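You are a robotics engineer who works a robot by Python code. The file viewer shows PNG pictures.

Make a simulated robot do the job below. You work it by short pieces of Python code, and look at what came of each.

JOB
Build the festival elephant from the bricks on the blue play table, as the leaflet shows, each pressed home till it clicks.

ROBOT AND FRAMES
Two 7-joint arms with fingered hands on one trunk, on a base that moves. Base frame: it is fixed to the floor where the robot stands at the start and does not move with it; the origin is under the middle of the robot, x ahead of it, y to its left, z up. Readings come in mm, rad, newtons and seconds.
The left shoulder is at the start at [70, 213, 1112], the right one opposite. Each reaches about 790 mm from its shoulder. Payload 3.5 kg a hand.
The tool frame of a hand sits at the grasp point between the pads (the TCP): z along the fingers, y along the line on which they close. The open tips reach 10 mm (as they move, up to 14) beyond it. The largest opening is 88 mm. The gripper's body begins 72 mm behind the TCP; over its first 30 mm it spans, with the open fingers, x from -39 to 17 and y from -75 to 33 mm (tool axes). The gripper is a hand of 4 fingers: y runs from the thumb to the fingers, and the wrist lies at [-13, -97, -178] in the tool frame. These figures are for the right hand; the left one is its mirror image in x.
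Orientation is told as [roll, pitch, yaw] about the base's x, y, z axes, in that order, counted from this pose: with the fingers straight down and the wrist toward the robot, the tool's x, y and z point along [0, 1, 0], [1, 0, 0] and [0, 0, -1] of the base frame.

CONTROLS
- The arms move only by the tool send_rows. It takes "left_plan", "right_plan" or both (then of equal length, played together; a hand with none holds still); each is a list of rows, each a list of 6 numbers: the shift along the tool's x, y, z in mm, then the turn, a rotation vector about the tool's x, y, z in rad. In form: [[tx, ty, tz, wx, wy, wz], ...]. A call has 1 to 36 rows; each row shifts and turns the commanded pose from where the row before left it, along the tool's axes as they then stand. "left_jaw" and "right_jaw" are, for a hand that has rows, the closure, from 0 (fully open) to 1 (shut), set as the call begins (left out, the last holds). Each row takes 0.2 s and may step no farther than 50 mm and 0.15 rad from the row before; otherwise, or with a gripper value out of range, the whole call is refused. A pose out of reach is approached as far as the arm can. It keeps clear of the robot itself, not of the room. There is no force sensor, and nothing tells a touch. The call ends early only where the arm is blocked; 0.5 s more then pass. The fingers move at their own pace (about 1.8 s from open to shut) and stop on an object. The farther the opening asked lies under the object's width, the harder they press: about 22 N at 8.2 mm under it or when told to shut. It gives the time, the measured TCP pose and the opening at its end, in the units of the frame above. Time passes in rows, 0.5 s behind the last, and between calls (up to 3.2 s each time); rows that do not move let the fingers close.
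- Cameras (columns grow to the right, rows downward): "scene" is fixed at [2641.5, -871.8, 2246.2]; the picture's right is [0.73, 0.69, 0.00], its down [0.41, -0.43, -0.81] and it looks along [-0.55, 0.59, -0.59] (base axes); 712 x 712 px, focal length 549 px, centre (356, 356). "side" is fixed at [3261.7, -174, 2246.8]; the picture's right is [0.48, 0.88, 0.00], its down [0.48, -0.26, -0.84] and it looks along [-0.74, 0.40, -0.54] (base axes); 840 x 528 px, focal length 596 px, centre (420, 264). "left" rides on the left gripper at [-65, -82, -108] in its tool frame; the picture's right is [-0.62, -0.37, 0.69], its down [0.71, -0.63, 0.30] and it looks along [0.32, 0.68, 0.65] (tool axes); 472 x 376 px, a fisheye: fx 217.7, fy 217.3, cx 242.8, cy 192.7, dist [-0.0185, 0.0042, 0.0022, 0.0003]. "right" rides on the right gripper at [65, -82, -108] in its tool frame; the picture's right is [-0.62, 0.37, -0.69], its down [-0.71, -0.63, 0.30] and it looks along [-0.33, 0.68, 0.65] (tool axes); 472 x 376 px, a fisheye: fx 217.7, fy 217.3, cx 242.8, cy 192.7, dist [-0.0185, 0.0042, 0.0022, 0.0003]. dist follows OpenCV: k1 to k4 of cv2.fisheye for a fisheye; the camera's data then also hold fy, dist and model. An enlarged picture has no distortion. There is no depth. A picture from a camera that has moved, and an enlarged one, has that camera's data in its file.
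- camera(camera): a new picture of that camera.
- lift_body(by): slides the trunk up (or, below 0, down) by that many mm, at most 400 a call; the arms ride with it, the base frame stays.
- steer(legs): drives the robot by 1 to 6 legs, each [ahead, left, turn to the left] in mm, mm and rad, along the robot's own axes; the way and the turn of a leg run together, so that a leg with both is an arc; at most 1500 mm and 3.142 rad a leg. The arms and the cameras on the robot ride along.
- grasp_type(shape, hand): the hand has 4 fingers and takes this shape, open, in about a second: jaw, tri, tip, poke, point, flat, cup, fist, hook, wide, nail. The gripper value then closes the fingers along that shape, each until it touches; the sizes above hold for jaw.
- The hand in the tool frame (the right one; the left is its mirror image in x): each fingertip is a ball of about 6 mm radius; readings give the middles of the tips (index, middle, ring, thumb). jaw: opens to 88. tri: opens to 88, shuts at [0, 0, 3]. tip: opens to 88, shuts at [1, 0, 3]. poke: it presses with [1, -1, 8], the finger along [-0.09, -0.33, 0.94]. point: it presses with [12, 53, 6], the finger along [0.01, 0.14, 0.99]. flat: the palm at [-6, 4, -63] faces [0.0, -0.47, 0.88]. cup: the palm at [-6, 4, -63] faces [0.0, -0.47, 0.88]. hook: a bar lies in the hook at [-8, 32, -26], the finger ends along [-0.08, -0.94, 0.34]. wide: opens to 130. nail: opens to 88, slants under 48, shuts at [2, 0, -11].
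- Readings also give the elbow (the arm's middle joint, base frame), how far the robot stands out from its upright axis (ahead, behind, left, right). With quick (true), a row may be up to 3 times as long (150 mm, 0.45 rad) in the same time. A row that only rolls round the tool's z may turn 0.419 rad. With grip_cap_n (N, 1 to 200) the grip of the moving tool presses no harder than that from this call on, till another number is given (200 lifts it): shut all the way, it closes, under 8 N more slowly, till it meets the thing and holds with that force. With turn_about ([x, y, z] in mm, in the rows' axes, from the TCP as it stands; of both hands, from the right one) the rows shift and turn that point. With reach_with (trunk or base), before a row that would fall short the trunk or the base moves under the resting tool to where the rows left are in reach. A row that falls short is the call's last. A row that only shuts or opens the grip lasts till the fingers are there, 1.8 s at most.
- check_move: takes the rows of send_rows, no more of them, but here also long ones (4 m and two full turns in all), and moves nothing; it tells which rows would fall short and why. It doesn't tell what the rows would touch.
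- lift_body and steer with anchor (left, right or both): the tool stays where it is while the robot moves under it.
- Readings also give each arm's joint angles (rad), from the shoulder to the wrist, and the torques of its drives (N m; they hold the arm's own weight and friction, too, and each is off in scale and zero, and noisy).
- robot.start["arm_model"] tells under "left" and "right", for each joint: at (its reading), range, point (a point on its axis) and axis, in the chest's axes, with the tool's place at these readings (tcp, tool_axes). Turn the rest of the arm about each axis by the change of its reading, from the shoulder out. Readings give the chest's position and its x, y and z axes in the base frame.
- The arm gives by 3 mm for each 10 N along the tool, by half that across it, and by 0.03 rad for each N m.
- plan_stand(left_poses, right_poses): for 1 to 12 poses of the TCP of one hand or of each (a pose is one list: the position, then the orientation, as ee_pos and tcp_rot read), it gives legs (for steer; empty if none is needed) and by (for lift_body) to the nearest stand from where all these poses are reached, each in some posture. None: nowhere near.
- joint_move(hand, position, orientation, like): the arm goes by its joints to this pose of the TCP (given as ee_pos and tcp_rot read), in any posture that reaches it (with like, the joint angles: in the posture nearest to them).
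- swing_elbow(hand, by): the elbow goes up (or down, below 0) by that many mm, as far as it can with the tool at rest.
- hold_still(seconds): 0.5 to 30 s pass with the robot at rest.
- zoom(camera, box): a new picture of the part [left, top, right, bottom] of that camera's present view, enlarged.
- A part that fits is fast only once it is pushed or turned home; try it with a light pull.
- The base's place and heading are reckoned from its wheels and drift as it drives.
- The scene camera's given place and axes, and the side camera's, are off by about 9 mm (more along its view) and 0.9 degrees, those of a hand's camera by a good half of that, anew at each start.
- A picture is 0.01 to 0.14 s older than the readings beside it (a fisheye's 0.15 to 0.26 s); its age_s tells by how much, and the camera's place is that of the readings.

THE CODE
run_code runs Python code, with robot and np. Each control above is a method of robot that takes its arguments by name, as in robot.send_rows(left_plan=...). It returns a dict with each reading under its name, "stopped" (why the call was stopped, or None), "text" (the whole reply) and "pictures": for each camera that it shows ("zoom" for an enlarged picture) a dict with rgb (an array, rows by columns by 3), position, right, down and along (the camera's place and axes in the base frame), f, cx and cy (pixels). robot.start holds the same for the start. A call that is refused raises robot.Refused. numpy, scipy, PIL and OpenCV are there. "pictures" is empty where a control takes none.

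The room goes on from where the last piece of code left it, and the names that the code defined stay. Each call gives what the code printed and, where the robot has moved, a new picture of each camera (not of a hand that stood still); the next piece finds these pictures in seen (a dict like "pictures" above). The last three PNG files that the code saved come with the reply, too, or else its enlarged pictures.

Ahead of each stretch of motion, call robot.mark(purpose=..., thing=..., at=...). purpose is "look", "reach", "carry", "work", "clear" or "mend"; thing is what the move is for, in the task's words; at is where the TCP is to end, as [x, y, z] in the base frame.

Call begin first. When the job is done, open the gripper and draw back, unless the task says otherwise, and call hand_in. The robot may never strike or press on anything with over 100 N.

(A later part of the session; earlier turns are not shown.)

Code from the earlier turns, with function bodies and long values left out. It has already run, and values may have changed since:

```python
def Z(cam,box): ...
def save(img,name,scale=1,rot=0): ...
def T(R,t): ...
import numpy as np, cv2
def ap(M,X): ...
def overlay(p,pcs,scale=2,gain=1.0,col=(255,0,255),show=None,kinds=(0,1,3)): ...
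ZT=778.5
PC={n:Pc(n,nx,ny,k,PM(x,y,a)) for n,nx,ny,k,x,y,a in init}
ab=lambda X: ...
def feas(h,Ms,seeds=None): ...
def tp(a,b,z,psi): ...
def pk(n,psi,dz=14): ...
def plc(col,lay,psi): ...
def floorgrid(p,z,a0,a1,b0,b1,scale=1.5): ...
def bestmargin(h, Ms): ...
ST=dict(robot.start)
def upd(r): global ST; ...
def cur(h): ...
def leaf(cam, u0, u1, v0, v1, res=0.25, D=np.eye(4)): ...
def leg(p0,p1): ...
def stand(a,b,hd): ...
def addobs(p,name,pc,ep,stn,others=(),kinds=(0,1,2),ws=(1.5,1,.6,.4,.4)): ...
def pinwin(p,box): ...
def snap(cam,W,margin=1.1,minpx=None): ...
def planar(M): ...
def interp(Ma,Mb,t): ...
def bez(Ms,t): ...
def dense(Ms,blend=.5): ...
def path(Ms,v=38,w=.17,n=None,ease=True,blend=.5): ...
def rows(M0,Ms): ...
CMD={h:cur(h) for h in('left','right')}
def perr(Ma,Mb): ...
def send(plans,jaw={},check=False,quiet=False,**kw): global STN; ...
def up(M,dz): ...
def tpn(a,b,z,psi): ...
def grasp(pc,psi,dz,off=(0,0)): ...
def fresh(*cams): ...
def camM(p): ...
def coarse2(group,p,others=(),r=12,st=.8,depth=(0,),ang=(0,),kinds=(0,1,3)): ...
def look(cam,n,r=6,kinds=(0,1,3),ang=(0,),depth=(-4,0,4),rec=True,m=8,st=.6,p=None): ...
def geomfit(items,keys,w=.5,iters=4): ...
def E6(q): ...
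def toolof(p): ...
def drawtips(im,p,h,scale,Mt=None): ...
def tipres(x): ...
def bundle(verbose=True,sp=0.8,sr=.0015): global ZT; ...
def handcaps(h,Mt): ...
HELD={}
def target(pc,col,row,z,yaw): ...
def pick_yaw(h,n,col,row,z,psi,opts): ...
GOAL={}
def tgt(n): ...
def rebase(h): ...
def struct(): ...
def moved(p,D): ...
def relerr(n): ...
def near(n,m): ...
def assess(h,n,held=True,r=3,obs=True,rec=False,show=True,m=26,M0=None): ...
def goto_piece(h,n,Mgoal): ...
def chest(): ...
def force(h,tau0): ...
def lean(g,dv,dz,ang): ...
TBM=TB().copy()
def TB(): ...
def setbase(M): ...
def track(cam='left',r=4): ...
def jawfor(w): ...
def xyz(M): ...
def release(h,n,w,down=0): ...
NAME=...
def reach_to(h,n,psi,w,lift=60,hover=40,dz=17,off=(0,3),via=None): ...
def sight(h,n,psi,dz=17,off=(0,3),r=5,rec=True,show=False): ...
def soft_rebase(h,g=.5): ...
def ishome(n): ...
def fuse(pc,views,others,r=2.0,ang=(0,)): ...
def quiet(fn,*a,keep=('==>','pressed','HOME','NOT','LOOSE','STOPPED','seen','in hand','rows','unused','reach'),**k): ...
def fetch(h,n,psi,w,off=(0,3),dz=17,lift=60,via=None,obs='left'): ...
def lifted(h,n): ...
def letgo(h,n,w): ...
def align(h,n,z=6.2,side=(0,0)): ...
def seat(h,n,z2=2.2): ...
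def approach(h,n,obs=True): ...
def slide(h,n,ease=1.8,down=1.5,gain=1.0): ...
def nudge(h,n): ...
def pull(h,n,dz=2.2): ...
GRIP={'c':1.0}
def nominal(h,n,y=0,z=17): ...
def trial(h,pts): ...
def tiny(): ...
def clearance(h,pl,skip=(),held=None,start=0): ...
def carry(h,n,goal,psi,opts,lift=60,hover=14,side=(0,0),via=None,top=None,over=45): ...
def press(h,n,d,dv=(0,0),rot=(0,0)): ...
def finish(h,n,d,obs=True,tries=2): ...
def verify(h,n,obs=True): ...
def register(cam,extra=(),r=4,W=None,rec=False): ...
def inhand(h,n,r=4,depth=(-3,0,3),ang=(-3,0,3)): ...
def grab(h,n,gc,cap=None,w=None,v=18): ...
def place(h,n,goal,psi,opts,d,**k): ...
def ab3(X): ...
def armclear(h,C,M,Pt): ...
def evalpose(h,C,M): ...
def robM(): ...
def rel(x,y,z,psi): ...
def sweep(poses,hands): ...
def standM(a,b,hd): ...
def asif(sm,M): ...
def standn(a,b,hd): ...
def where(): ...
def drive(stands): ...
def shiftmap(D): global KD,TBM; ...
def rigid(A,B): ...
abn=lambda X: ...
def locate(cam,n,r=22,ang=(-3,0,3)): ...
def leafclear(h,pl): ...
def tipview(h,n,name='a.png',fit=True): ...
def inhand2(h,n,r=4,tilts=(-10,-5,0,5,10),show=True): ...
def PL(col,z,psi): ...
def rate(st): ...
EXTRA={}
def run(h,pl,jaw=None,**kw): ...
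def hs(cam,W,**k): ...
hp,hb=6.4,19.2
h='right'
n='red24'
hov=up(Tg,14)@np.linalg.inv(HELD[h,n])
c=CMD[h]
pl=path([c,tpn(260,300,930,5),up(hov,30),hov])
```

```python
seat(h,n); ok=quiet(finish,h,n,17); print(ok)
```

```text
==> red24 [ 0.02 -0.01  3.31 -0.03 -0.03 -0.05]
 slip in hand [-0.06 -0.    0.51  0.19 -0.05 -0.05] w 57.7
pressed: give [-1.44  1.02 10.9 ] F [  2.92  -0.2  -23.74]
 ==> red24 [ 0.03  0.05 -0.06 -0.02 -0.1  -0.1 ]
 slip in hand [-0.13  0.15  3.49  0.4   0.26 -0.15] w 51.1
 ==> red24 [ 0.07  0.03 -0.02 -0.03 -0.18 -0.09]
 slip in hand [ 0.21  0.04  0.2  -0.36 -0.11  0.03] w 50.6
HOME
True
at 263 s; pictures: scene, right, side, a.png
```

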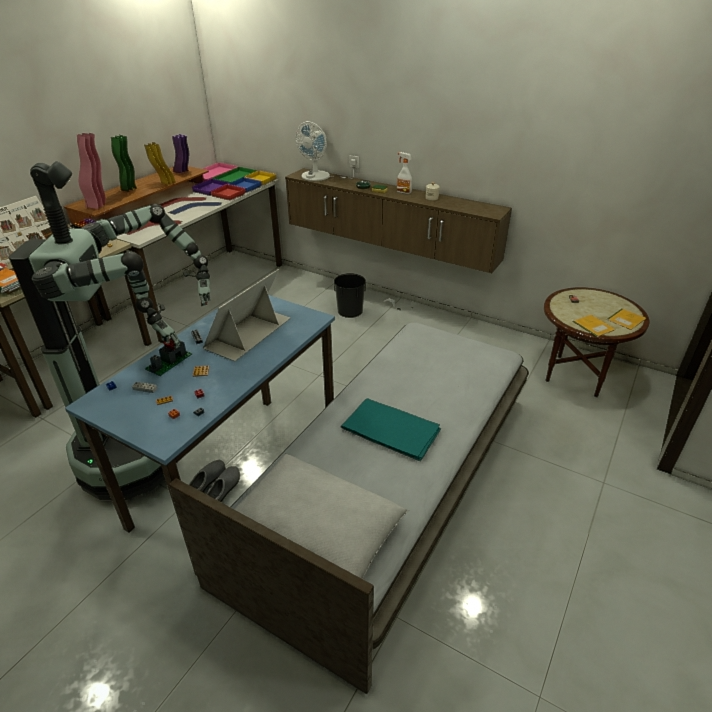

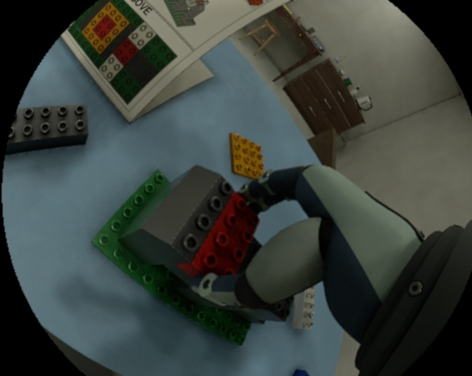

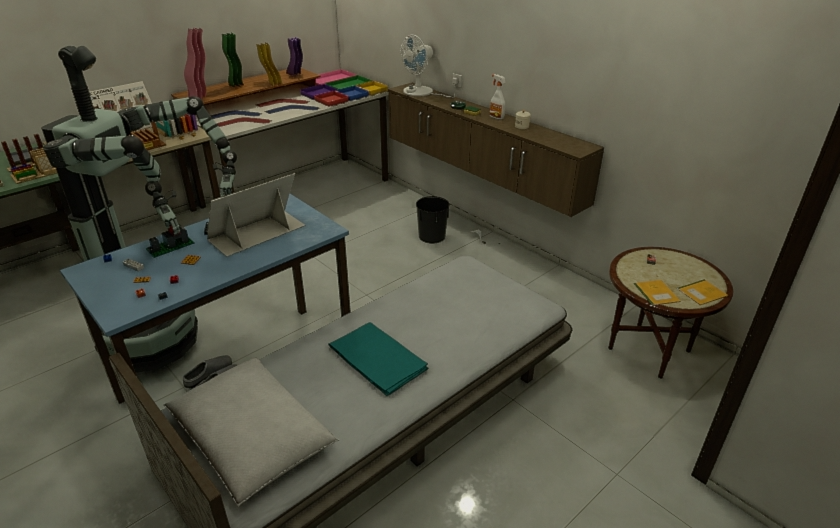

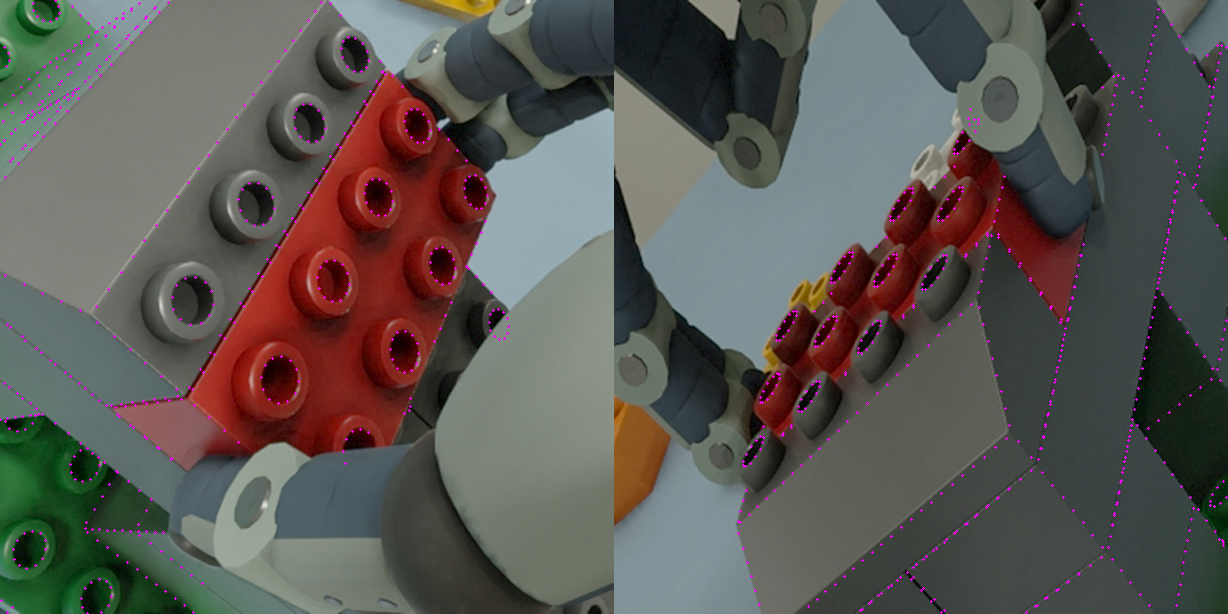

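```python
letgo(h,n,78)
GRIP['c']=jawfor(23)
n='L26'; M=locate('left',n,r=8); PC[n].M=planar(M); PC[n].M[2,3]=ZT
g=grasp(PC[n],58,17,(0,2)); hv=up(g,42); c=CMD[h]
for via in [[up(c,40),up(hv,55)],[up(c,40),tpn(120,570,900,35),up(hv,25)]]:
    pl=path([c]+via+[hv]); print(len(pl),send({h:pl+[up(g,20),g]},check=True).split('\nright fingertips')[0][:200], clearance(h,pl,skip=('red24',)), leafclear(h,pl))
```

```text
lifted [-0.11  0.61]
left L26 [ 0.4   1.06 -0.1   0.1  -0.01 -0.1 ] 0.95 302
11 every row is in reach [(9, 'F26'), (5, 's24'), (12, 's24'), (17, 's24'), (25, 's24'), (29, 's24'), (37, 's24'), (49, 's24'), (61, 'L26'), (44, 'L26'), (36, 'L26')] [122, 111, 94, 81, 75, 77, 81, 83, 82, 74, 69]
11 every row is in reach [(9, 'F26'), (8, 's24'), (18, 's24'), (23, 's24'), (24, 's24'), (24, 's24'), (30, 's24'), (40, 's24'), (56, 's24'), (44, 'L26'), (36, 'L26')] [122, 114, 96, 81, 71, 68, 71, 75, 77, 73, 69]
at 265 s; pictures: scene, right, side, 1070_zoom.png, 1071_zoom.png, 1073_zoom.png
```

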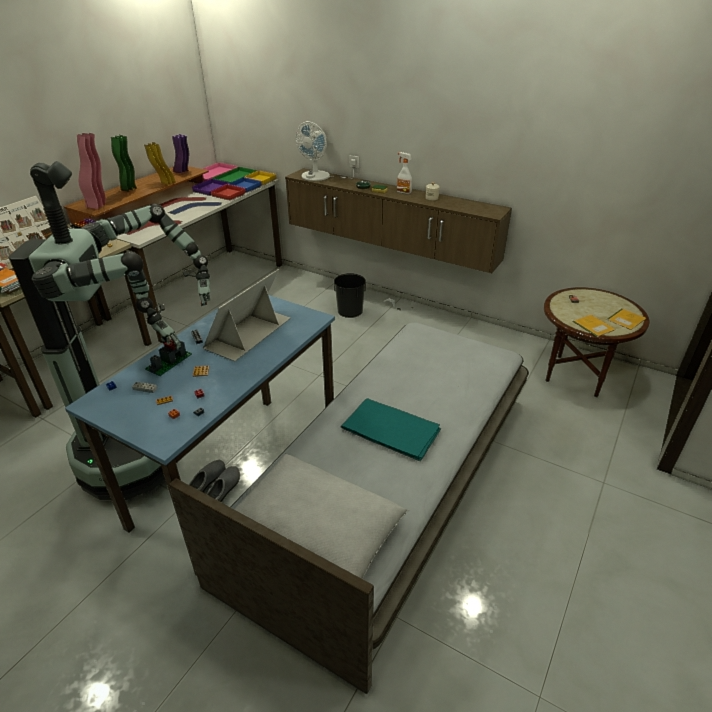

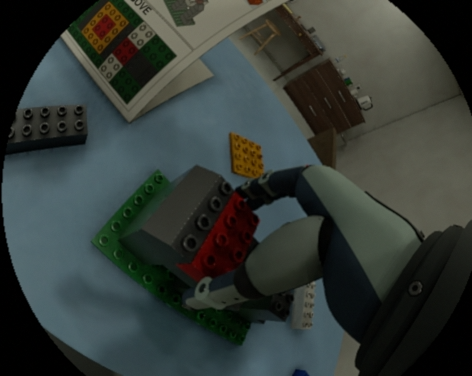

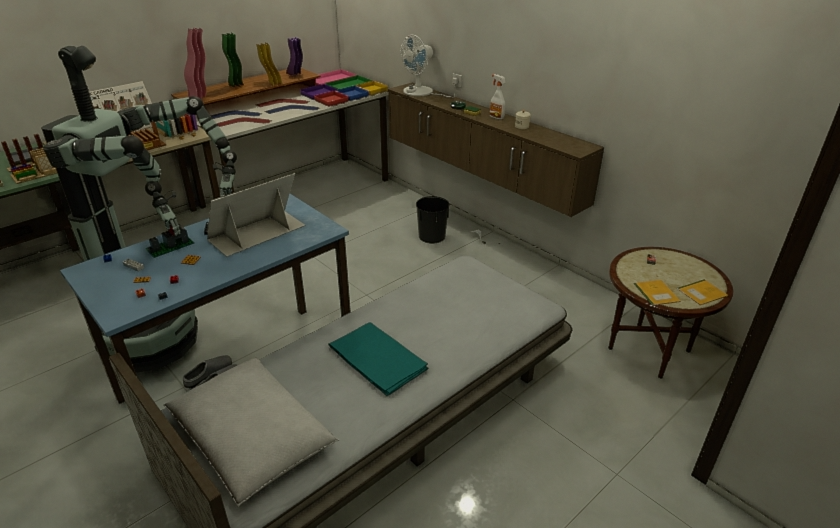

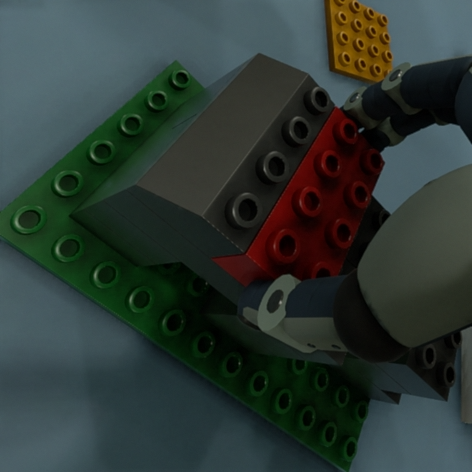

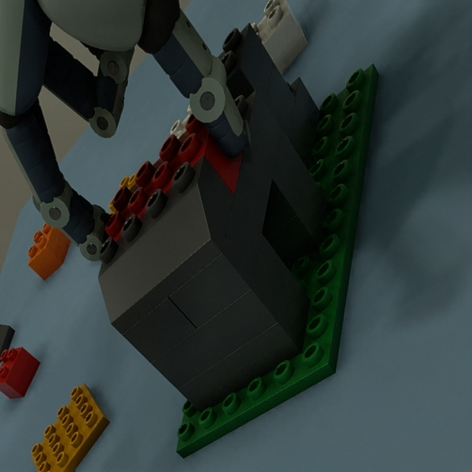

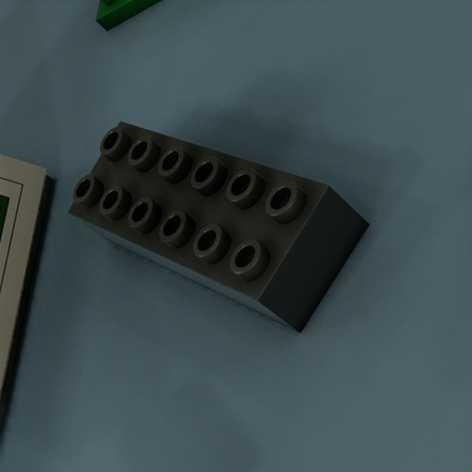

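```python
pl=path([c,up(c,52),tpn(120,570,905,35),up(hv,25),hv])
robot.mark(purpose='reach',thing=NAME[n],at=xyz(g)); run(h,pl)
track('left')
gc=sight(h,n,58,off=(0,2),rec=False); print(perr(gc,CMD[h])); assert np.abs(perr(gc,CMD[h])[:2]).max()<9
p=grab(h,n,gc,w=54); save(drawtips(overlay(p,[PC[n]],1.5,1.7),p,h,1.5),'a.png')
p2=inhand2('left','redpl',tilts=(-3,0,3),show=False)
```

```text
right 11 rows; err [ 0.87 -0.12 -2.25 -0.32 -0.19 -0.04] w 79.2 q [ 1.62 -0.22  0.74  1.44  0.52  0.46 -0.37] chest z 1250.4
 reg left [ 1.79 -0.09  0.08 -0.03  0.    0.19] inl 0.83 n 836
seen L26 [591.28 119.51 780.55   0.08   0.03 -20.58] inl 0.96 n 255
[ -1.02  -0.89 -40.63   0.33   0.06  -0.09]
right 1 rows; err [ 0.99 -0.53 -1.42  0.   -0.31  0.05] w 25.2 q [ 1.5  -0.23  0.69  1.33  0.45  0.49 -0.45] chest z 1251.6
in hand L26 [  0.02  -0.24 -18.12  -0.43   0.34 179.02] inl 0.95 n 187
in hand redpl [ -1.36   0.84  -1.08 -13.33  -4.69  90.04] inl 0.91 n 96 w 24.9
at 271 s; pictures: scene, right, side, a.png
```

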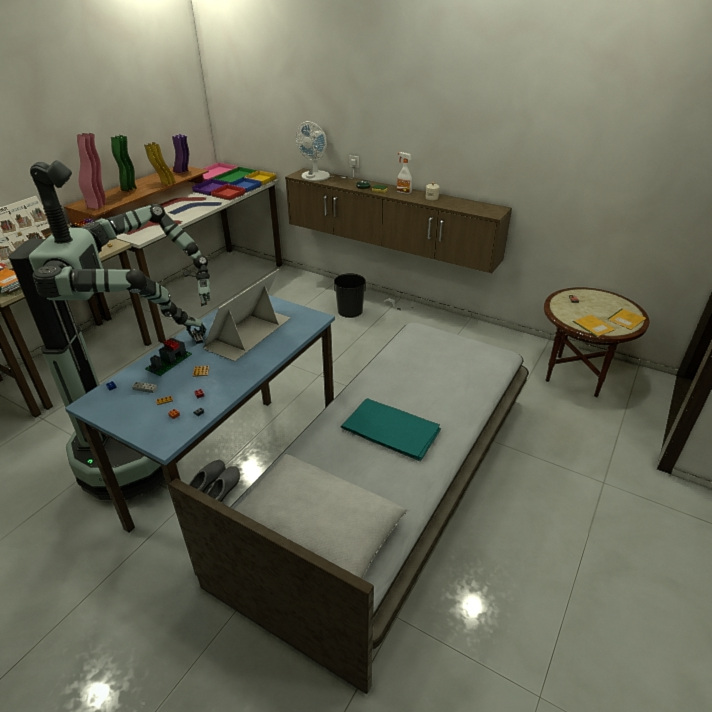

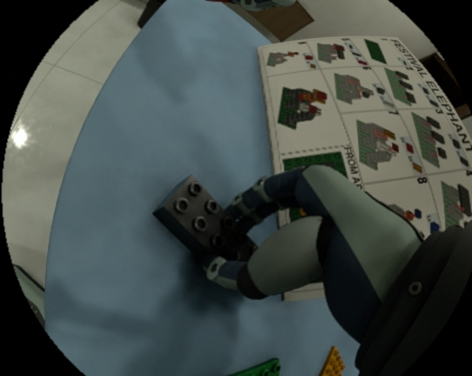

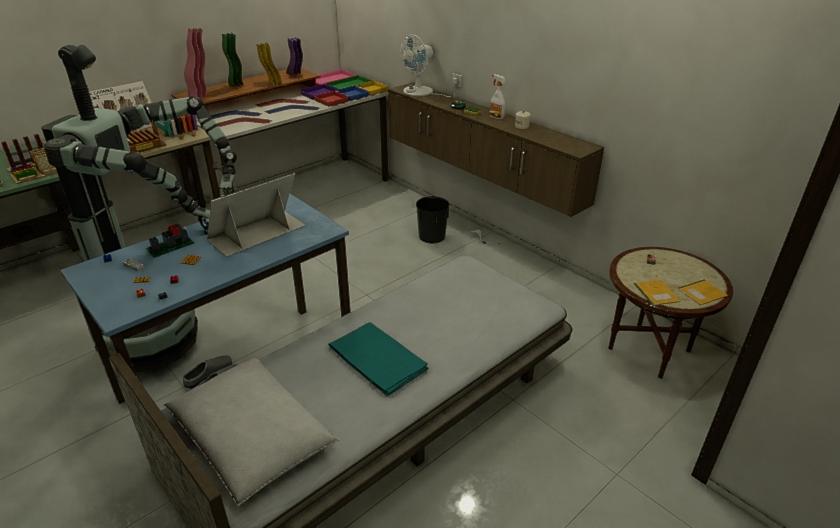

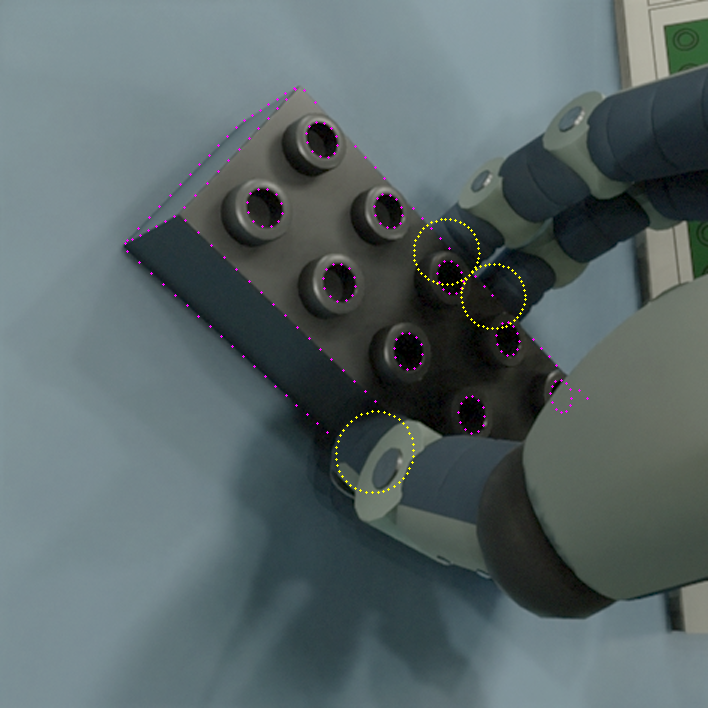

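```python
import glob; print(sorted(glob.glob('*.png'))[-5:], len(glob.glob('*.png')))
z1=Z('right',[255,30,405,180]); save(np.clip(255*(z1['rgb']/255.)**(1/1.3),0,255).astype(np.uint8),'a.png',2,rot=70)
z2=Z('right',[340,40,470,170]); save(np.clip(255*(z2['rgb']/255.)**(1/1.3),0,255).astype(np.uint8),'b.png',2,rot=70)
```

```text
['r.png', 'red24.png', 'redpl.png', 's.png', 't.png'] 11
at 271 s; pictures: a.png, b.png
```

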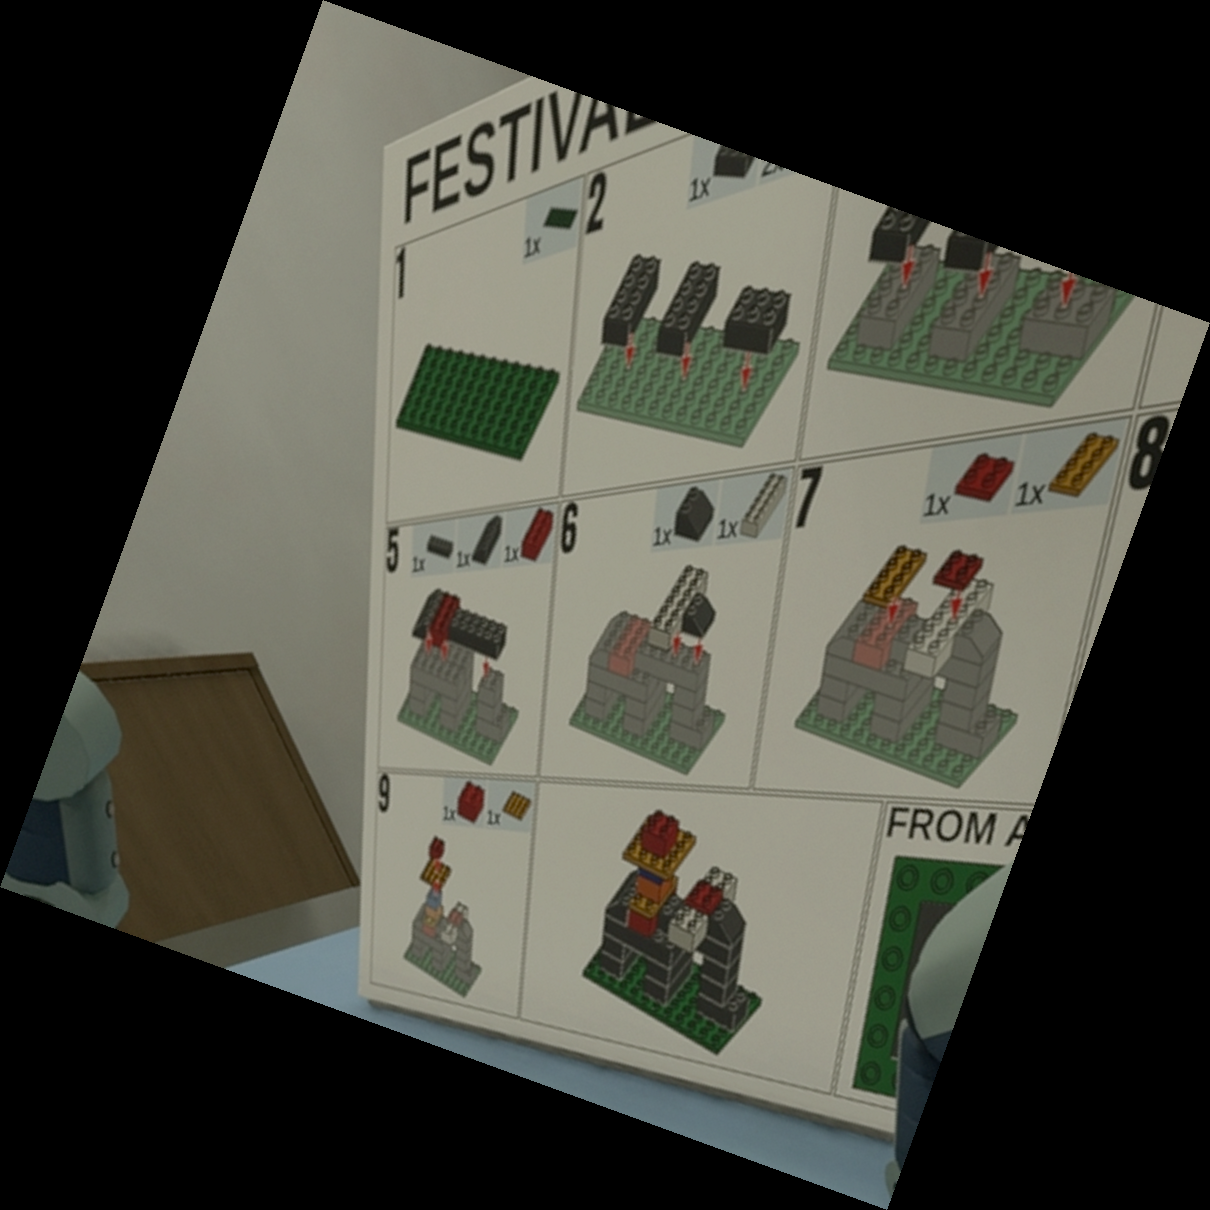

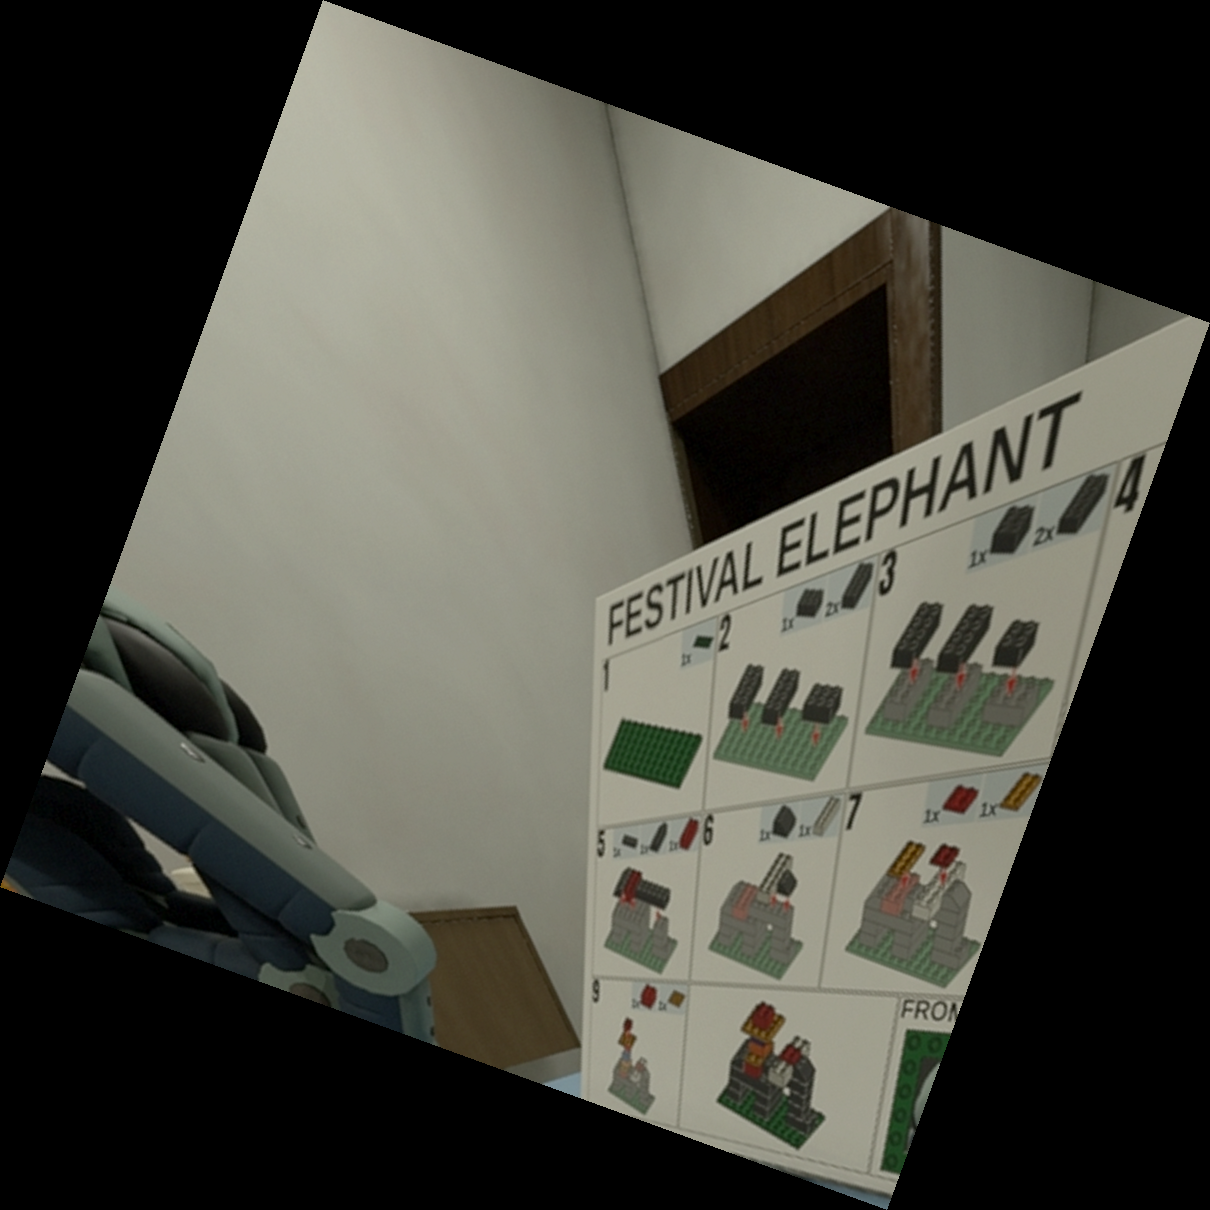

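```python
def carry_plan(h,n,goal,psi,opts,lift=60,hover=14,side=(0,0),via=None,over=45):
    GOAL[n]=(*goal,pick_yaw(h,n,*goal,psi,opts)); fresh(h); soft_rebase(h,.7)
    Tg=tgt(n); Tg=T(Tg[:3,:3],Tg[:3,3]+PC['base'].M[:3,:2]@np.array(side,float))
    hov=up(Tg,hover)@np.linalg.inv(HELD[h,n]); c=CMD[h]
    pl=path([c,up(c,lift)]+(via or [])+[up(hov,over),hov]); cl=clearance(h,pl,held=n)
    print(len(pl),'rows clearance',[x for x in cl[1:] if x[0]<15],'leaflet',min(leafclear(h,pl)))
    return pl
pl=carry_plan(h,n,(7.5,2.5,hp+3*hb),0,(0,180),lift=112,side=(6,0),over=42)
k=6; plL=[CMD['left']]*k+path([CMD['left'],tpn(40,640,880,-45)],n=len(pl)-k)
print(len(plL),send({h:pl,'left':plL},check=True).split('\nleft fingertips')[0])
print(send({h:pl+[up(pl[-1],-14),up(pl[-1],-30)]},check=True).split('\nright fingertips')[0][:200])
Ti=np.linalg.inv(TBM)
print([(ab(ap(Ti,a[:3,3])).round().tolist(),round(a[2,3]),ab(ap(Ti,b[:3,3])).round().tolist()) for a,b in zip(pl,plL)])
```

```text
12 rows clearance [(5, 'red24'), (6, 'red24')] leaflet 55
12 every row is in reach
every row is in reach
[([98.0, 642.0], 810, [20.0, 790.0]), ([98.0, 640.0], 836, [20.0, 790.0]), ([99.0, 628.0], 868, [20.0, 790.0]), ([102.0, 604.0], 893, [20.0, 790.0]), ([105.0, 574.0], 907, [20.0, 790.0]), ([108.0, 543.0], 913, [20.0, 790.0]), ([111.0, 512.0], 915, [22.0, 777.0]), ([113.0, 482.0], 914, [25.0, 750.0]), ([116.0, 451.0], 912, [30.0, 713.0]), ([119.0, 420.0], 903, [35.0, 677.0]), ([121.0, 404.0], 887, [39.0, 651.0]), ([121.0, 403.0], 876, [40.0, 640.0])]
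at 271 s; pictures: scene, side
```

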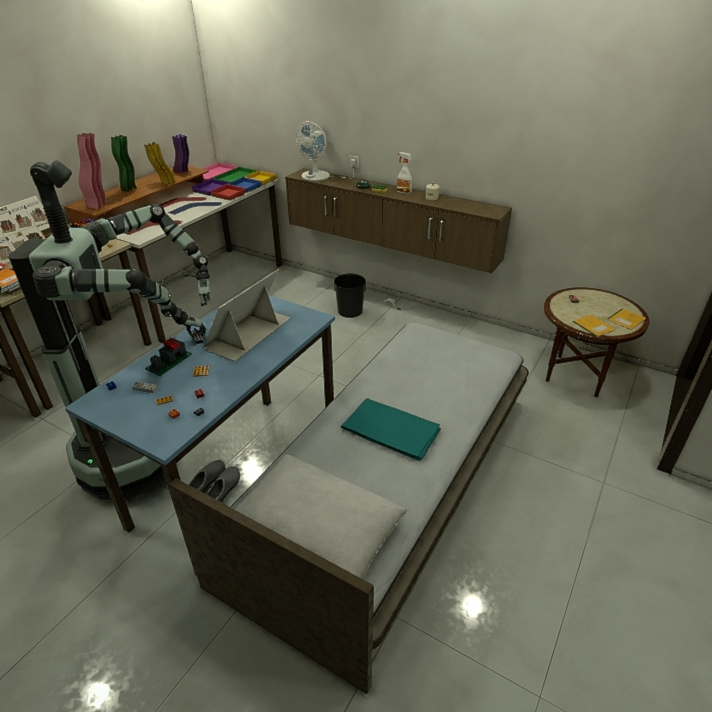

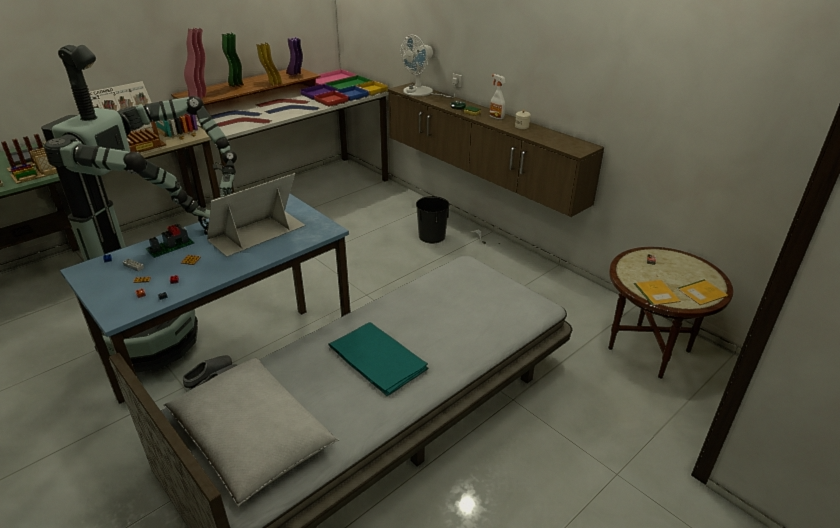

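```python
pl=carry_plan(h,n,(7.5,2.5,hp+3*hb),0,(0,180),lift=112,side=(7.5,0),over=44)
k=6; plL=[CMD['left']]*k+path([CMD['left'],tpn(40,640,880,-45)],n=len(pl)-k)
robot.mark(purpose='carry',thing=NAME[n],at=xyz(tgt(n)@np.linalg.inv(HELD[h,n])))
send({h:pl,'left':plL})
v=assess(h,n,rec=True,r=4)
```

```text
12 rows clearance [(7, 'red24'), (7, 'red24')] leaflet 55
right 12 rows; err [-0.12 -0.6   1.73 -0.25  0.08  0.12] w 25.8 q [ 1.81 -0.24  0.64  2.17  1.25  0.49  1.35] chest z 1250.6
left 12 rows; err [-0.26  1.47  0.53  0.02 -0.08  0.21] w 24.7 q [ 1.83  0.66  0.57  1.89  0.08 -0.1  -1.78] chest z 1250.6
 reg right [-1.84 -1.66 -1.5   0.   -0.04 -0.02] inl 0.89 n 732
 reg left [-2.14 -0.29  1.05 -0.07  0.07 -0.12] inl 0.89 n 1035
    right [ 5.88  0.08 15.29 -0.28 -1.18  0.82] 0.97/160 | left [ 6.24  0.1  15.37 -0.08 -1.15  0.65] 0.97/175
 ==> L26 [ 5.87 -0.01 15.42 -0.19 -1.15  0.76] sd [0.26 0.2  0.26 0.17 0.22 0.16]
 slip in hand [-0.14  1.06 -0.36 -0.03  1.03  0.47] w 25.8
at 275 s; pictures: scene, right, left, side, a.png
```

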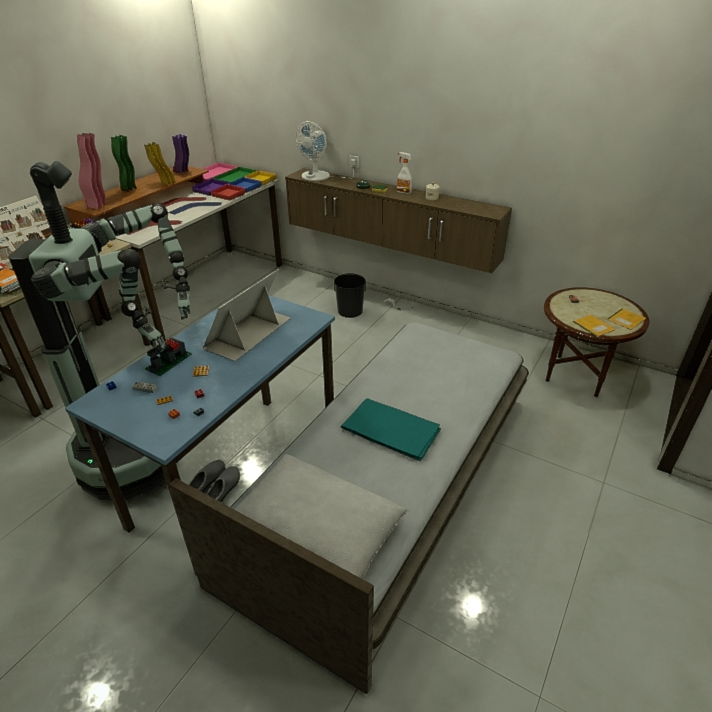

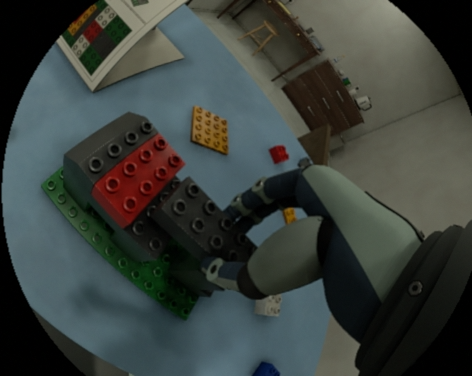

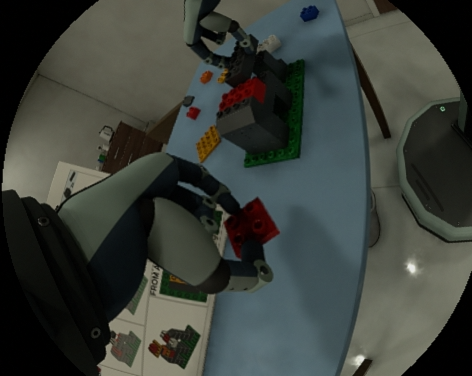

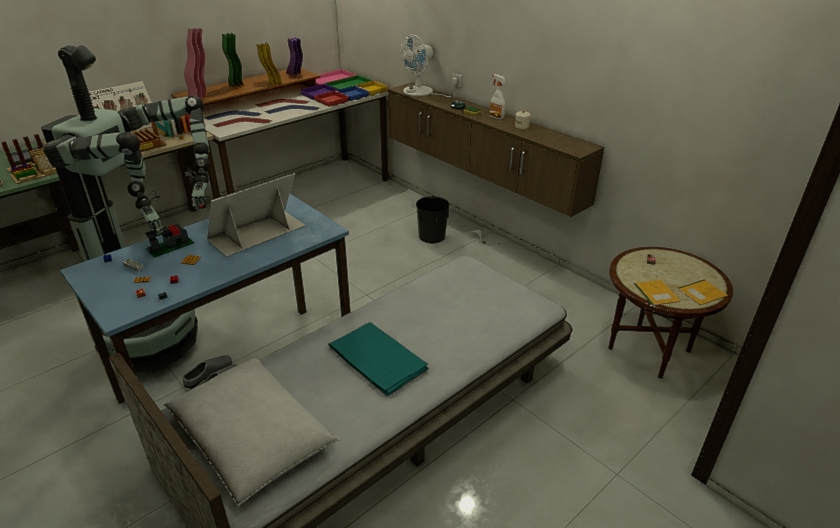

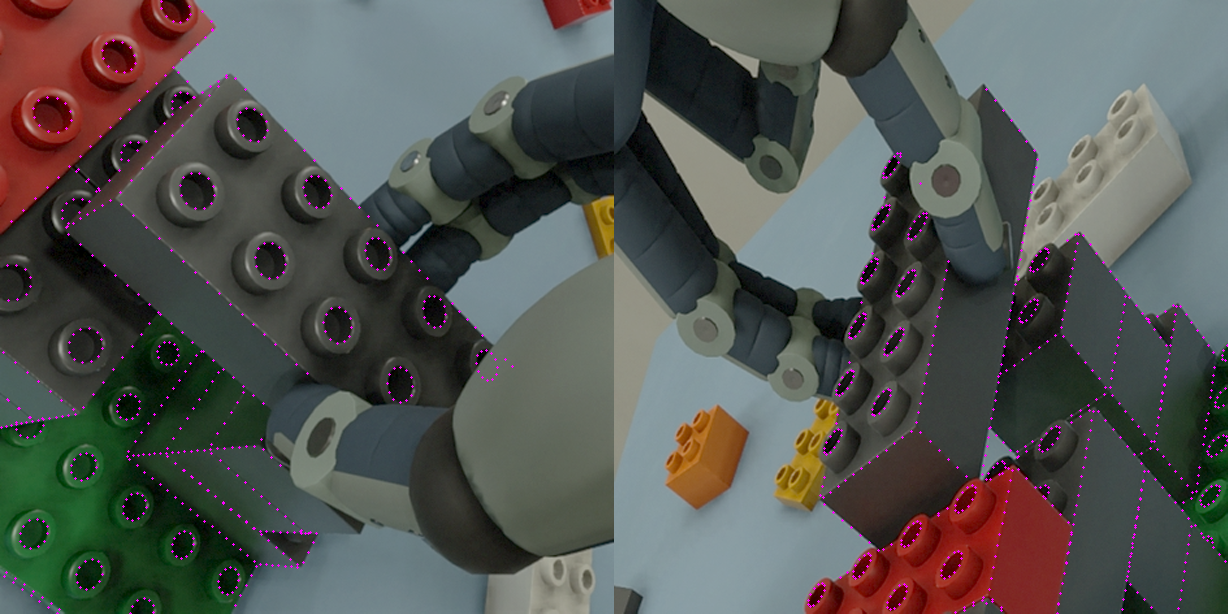

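```python
def setin(h,n,d,side=(0.9,0),z=6.5,tol=1.3):
    align(h,n,z=z,side=side); assess(h,n,show=False); e=relerr(n)
    if not(e[2]<8 and np.abs(e[:2]-np.array(side)*.6).max()<tol and np.abs(e[3:]).max()<1.3):
        align(h,n,z=max(5.6,min(e[2]-.6,6.5)),side=np.array(side)*.6); assess(h,n,show=False); e=relerr(n)
        assert e[2]<8.5 and np.abs(e[:2]).max()<2
    seat(h,n); return finish(h,n,d)
ok=quiet(setin,h,n,17); print(ok)
```

```text
==> L26 [0.15 0.12 7.04 0.01 1.47 0.35]
 slip in hand [ 0.49  0.33  0.74  0.12 -1.41  0.66] w 27.0
 ==> L26 [ 0.4  -0.3   5.77 -0.12 -0.19 -0.46]
 slip in hand [ 0.01 -0.09 -0.24 -0.21  0.15 -0.31] w 27.0
 ==> L26 [-0.17  0.09  3.5  -0.04  0.1   0.03]
 slip in hand [ 0.34  0.02  0.39  0.02 -0.07 -0.1 ] w 27.1
pressed: give [1.6  0.91 7.67] F [  1.37   0.87 -25.12]
 ==> L26 [-0.09  0.21 -0.18  0.08  0.02  0.02]
 slip in hand [-0.88  0.48  4.94  0.59  0.14 -0.25] w 24.7
 ==> L26 [-0.1   0.19 -0.14  0.08  0.03  0.02]
 slip in hand [ 0.06 -0.11 -0.6  -0.41 -0.1   0.12] w 23.5
HOME
True
at 280 s; pictures: scene, right, side, a.png
```

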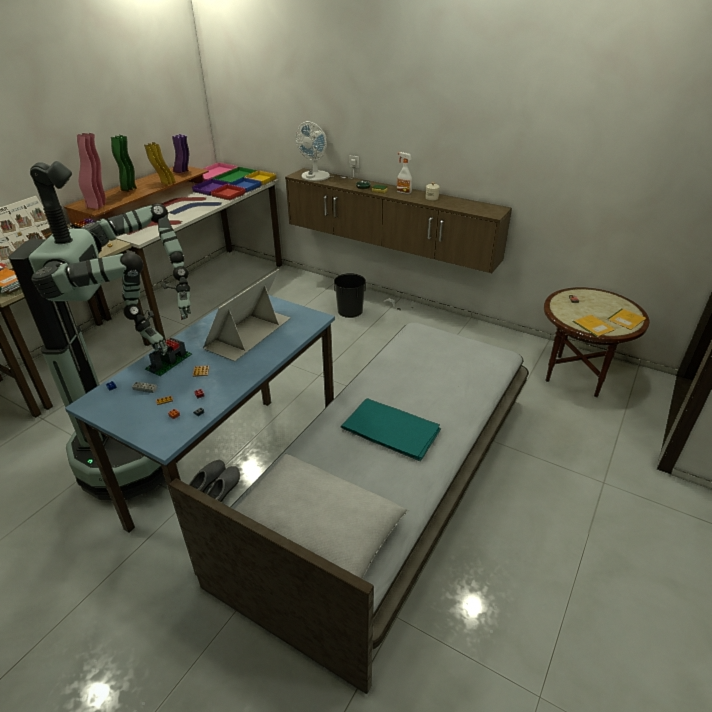

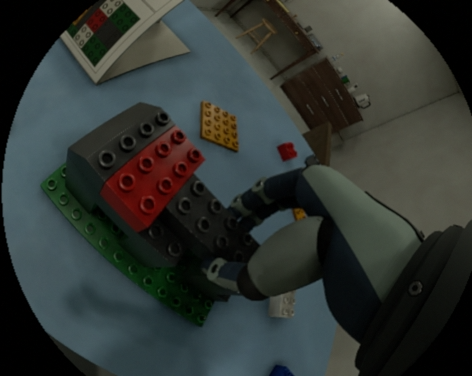

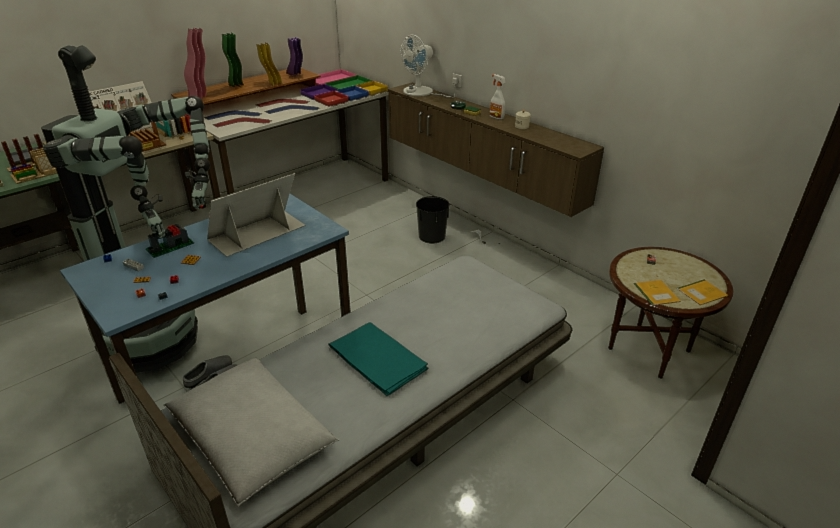

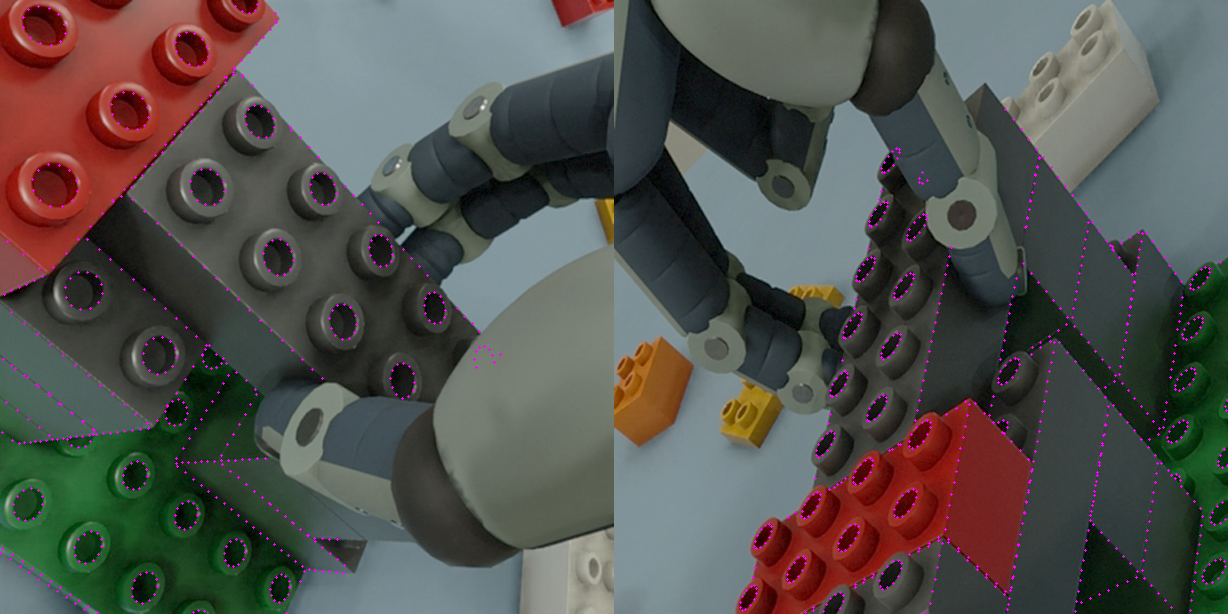

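```python
letgo(h,n,54)
n='white'
g=grasp(PC[n],108,18,(0,2)); hv=up(g,40); c=CMD[h]
for via in [[up(c,45),up(hv,55)],[up(c,45),tpn(190,320,900,60),up(hv,25)]]:
    pl=path([c]+via+[hv]); print(len(pl),send({h:pl+[up(g,20),g]},check=True).split('\nright fingertips')[0][:200], clearance(h,pl))
p2=inhand2('left','redpl',tilts=(-3,0,3))
```

```text
lifted [ 0.3 -1. ]
17 every row is in reach [(10, 'F26'), (10, 'L26'), (14, 'L26'), (16, 'L26'), (19, 'L26'), (25, 'L26'), (31, 'L26'), (31, 'L26'), (31, 'L26'), (32, 'L26'), (34, 'L26'), (39, 'L26'), (45, 'L26'), (53, 'L26'), (56, 'white'), (38, 'white'), (28, 'white')]
17 every row is in reach [(10, 'F26'), (10, 'L26'), (16, 'L26'), (21, 'L26'), (24, 'L26'), (29, 'L26'), (37, 'L26'), (48, 'L26'), (53, 'L26'), (53, 'L26'), (53, 'L26'), (53, 'L26'), (54, 'L26'), (57, 'L26'), (49, 'white'), (38, 'white'), (28, 'white')]
in hand redpl [ -1.3    0.96  -0.8  -15.58  -1.5   91.53] inl 0.95 n 92 w 25.7
at 282 s; pictures: scene, right, side, a.png
```

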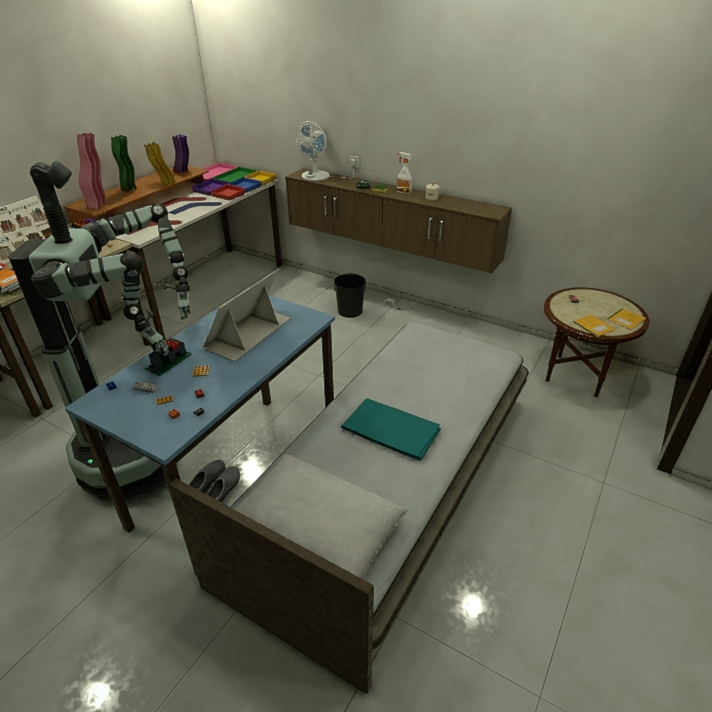

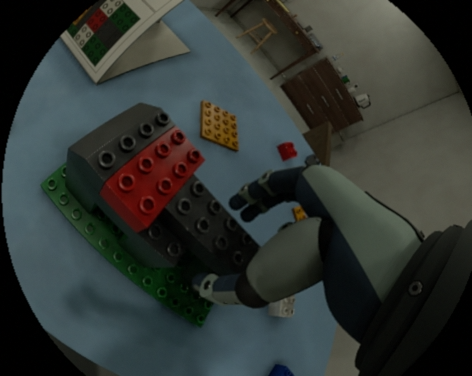

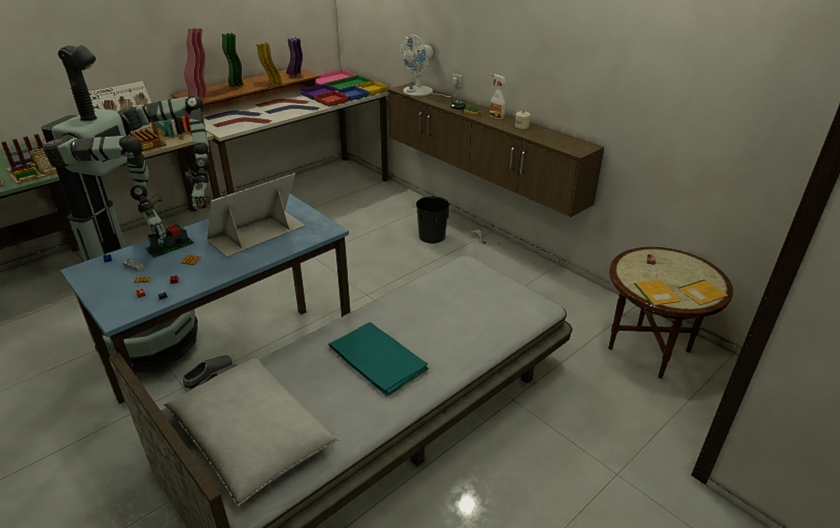

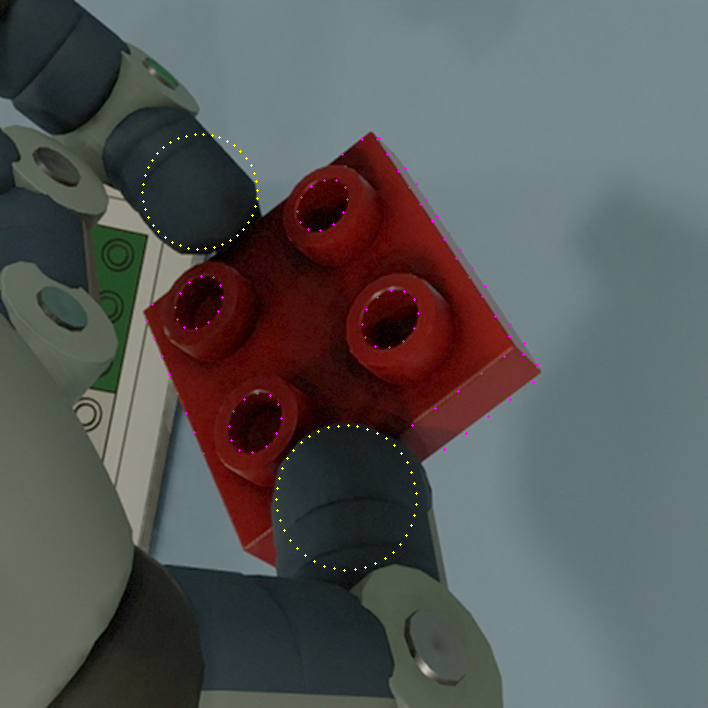

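```python
pl=path([c,up(c,48),up(hv,55),hv])
robot.mark(purpose='reach',thing=NAME[n],at=xyz(g)); run(h,pl)
track('left')
gc=sight(h,n,108,dz=18,off=(0,2),rec=False); print(perr(gc,CMD[h])); assert np.abs(perr(gc,CMD[h])[:2]).max()<9
p=grab(h,n,gc); save(drawtips(overlay(p,[PC[n]],1.5,1.7),p,h,1.5),'a.png')
p2=inhand2('left','redpl',tilts=(-3,0,3),show=False)
pl=carry_plan(h,n,(7.5,2.5,hp+4*hb),90,(90,-90),lift=115,over=30)
print(send({h:pl+[up(pl[-1],-14),up(pl[-1],-28)]},check=True).split('\nright fingertips')[0][:200])
```

```text
right 17 rows; err [-0.97 -0.47  0.35  0.03 -0.05 -0.32] w 53.1 q [ 1.93  0.74 -0.13  1.9  -0.46 -0.24 -2.03] chest z 1251.3
 reg left [-1.64 -2.46 -0.53  0.02  0.04 -0.37] inl 0.91 n 1179
seen white [ 749.83 -245.5   780.84    0.42    0.1    29.73] inl 0.94 n 248
[  0.04   3.   -40.9    0.05  -0.03   0.23]
right 1 rows; err [ 1.79 -0.27  1.15 -0.02 -0.02 -0.55] w 24.1 q [ 1.74  0.73 -0.03  1.77 -0.5  -0.22 -2.02] chest z 1251.3
in hand white [   2.28   -0.5   -18.5     0.65   -0.61 -180.  ] inl 0.98 n 193
in hand redpl [ -0.84   0.72  -1.69 -17.82  -2.36  90.18] inl 0.95 n 92 w 24.8
9 rows clearance [(9, 'L26')] leaflet 164
every row is in reach
at 289 s; pictures: scene, right, side, a.png
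```

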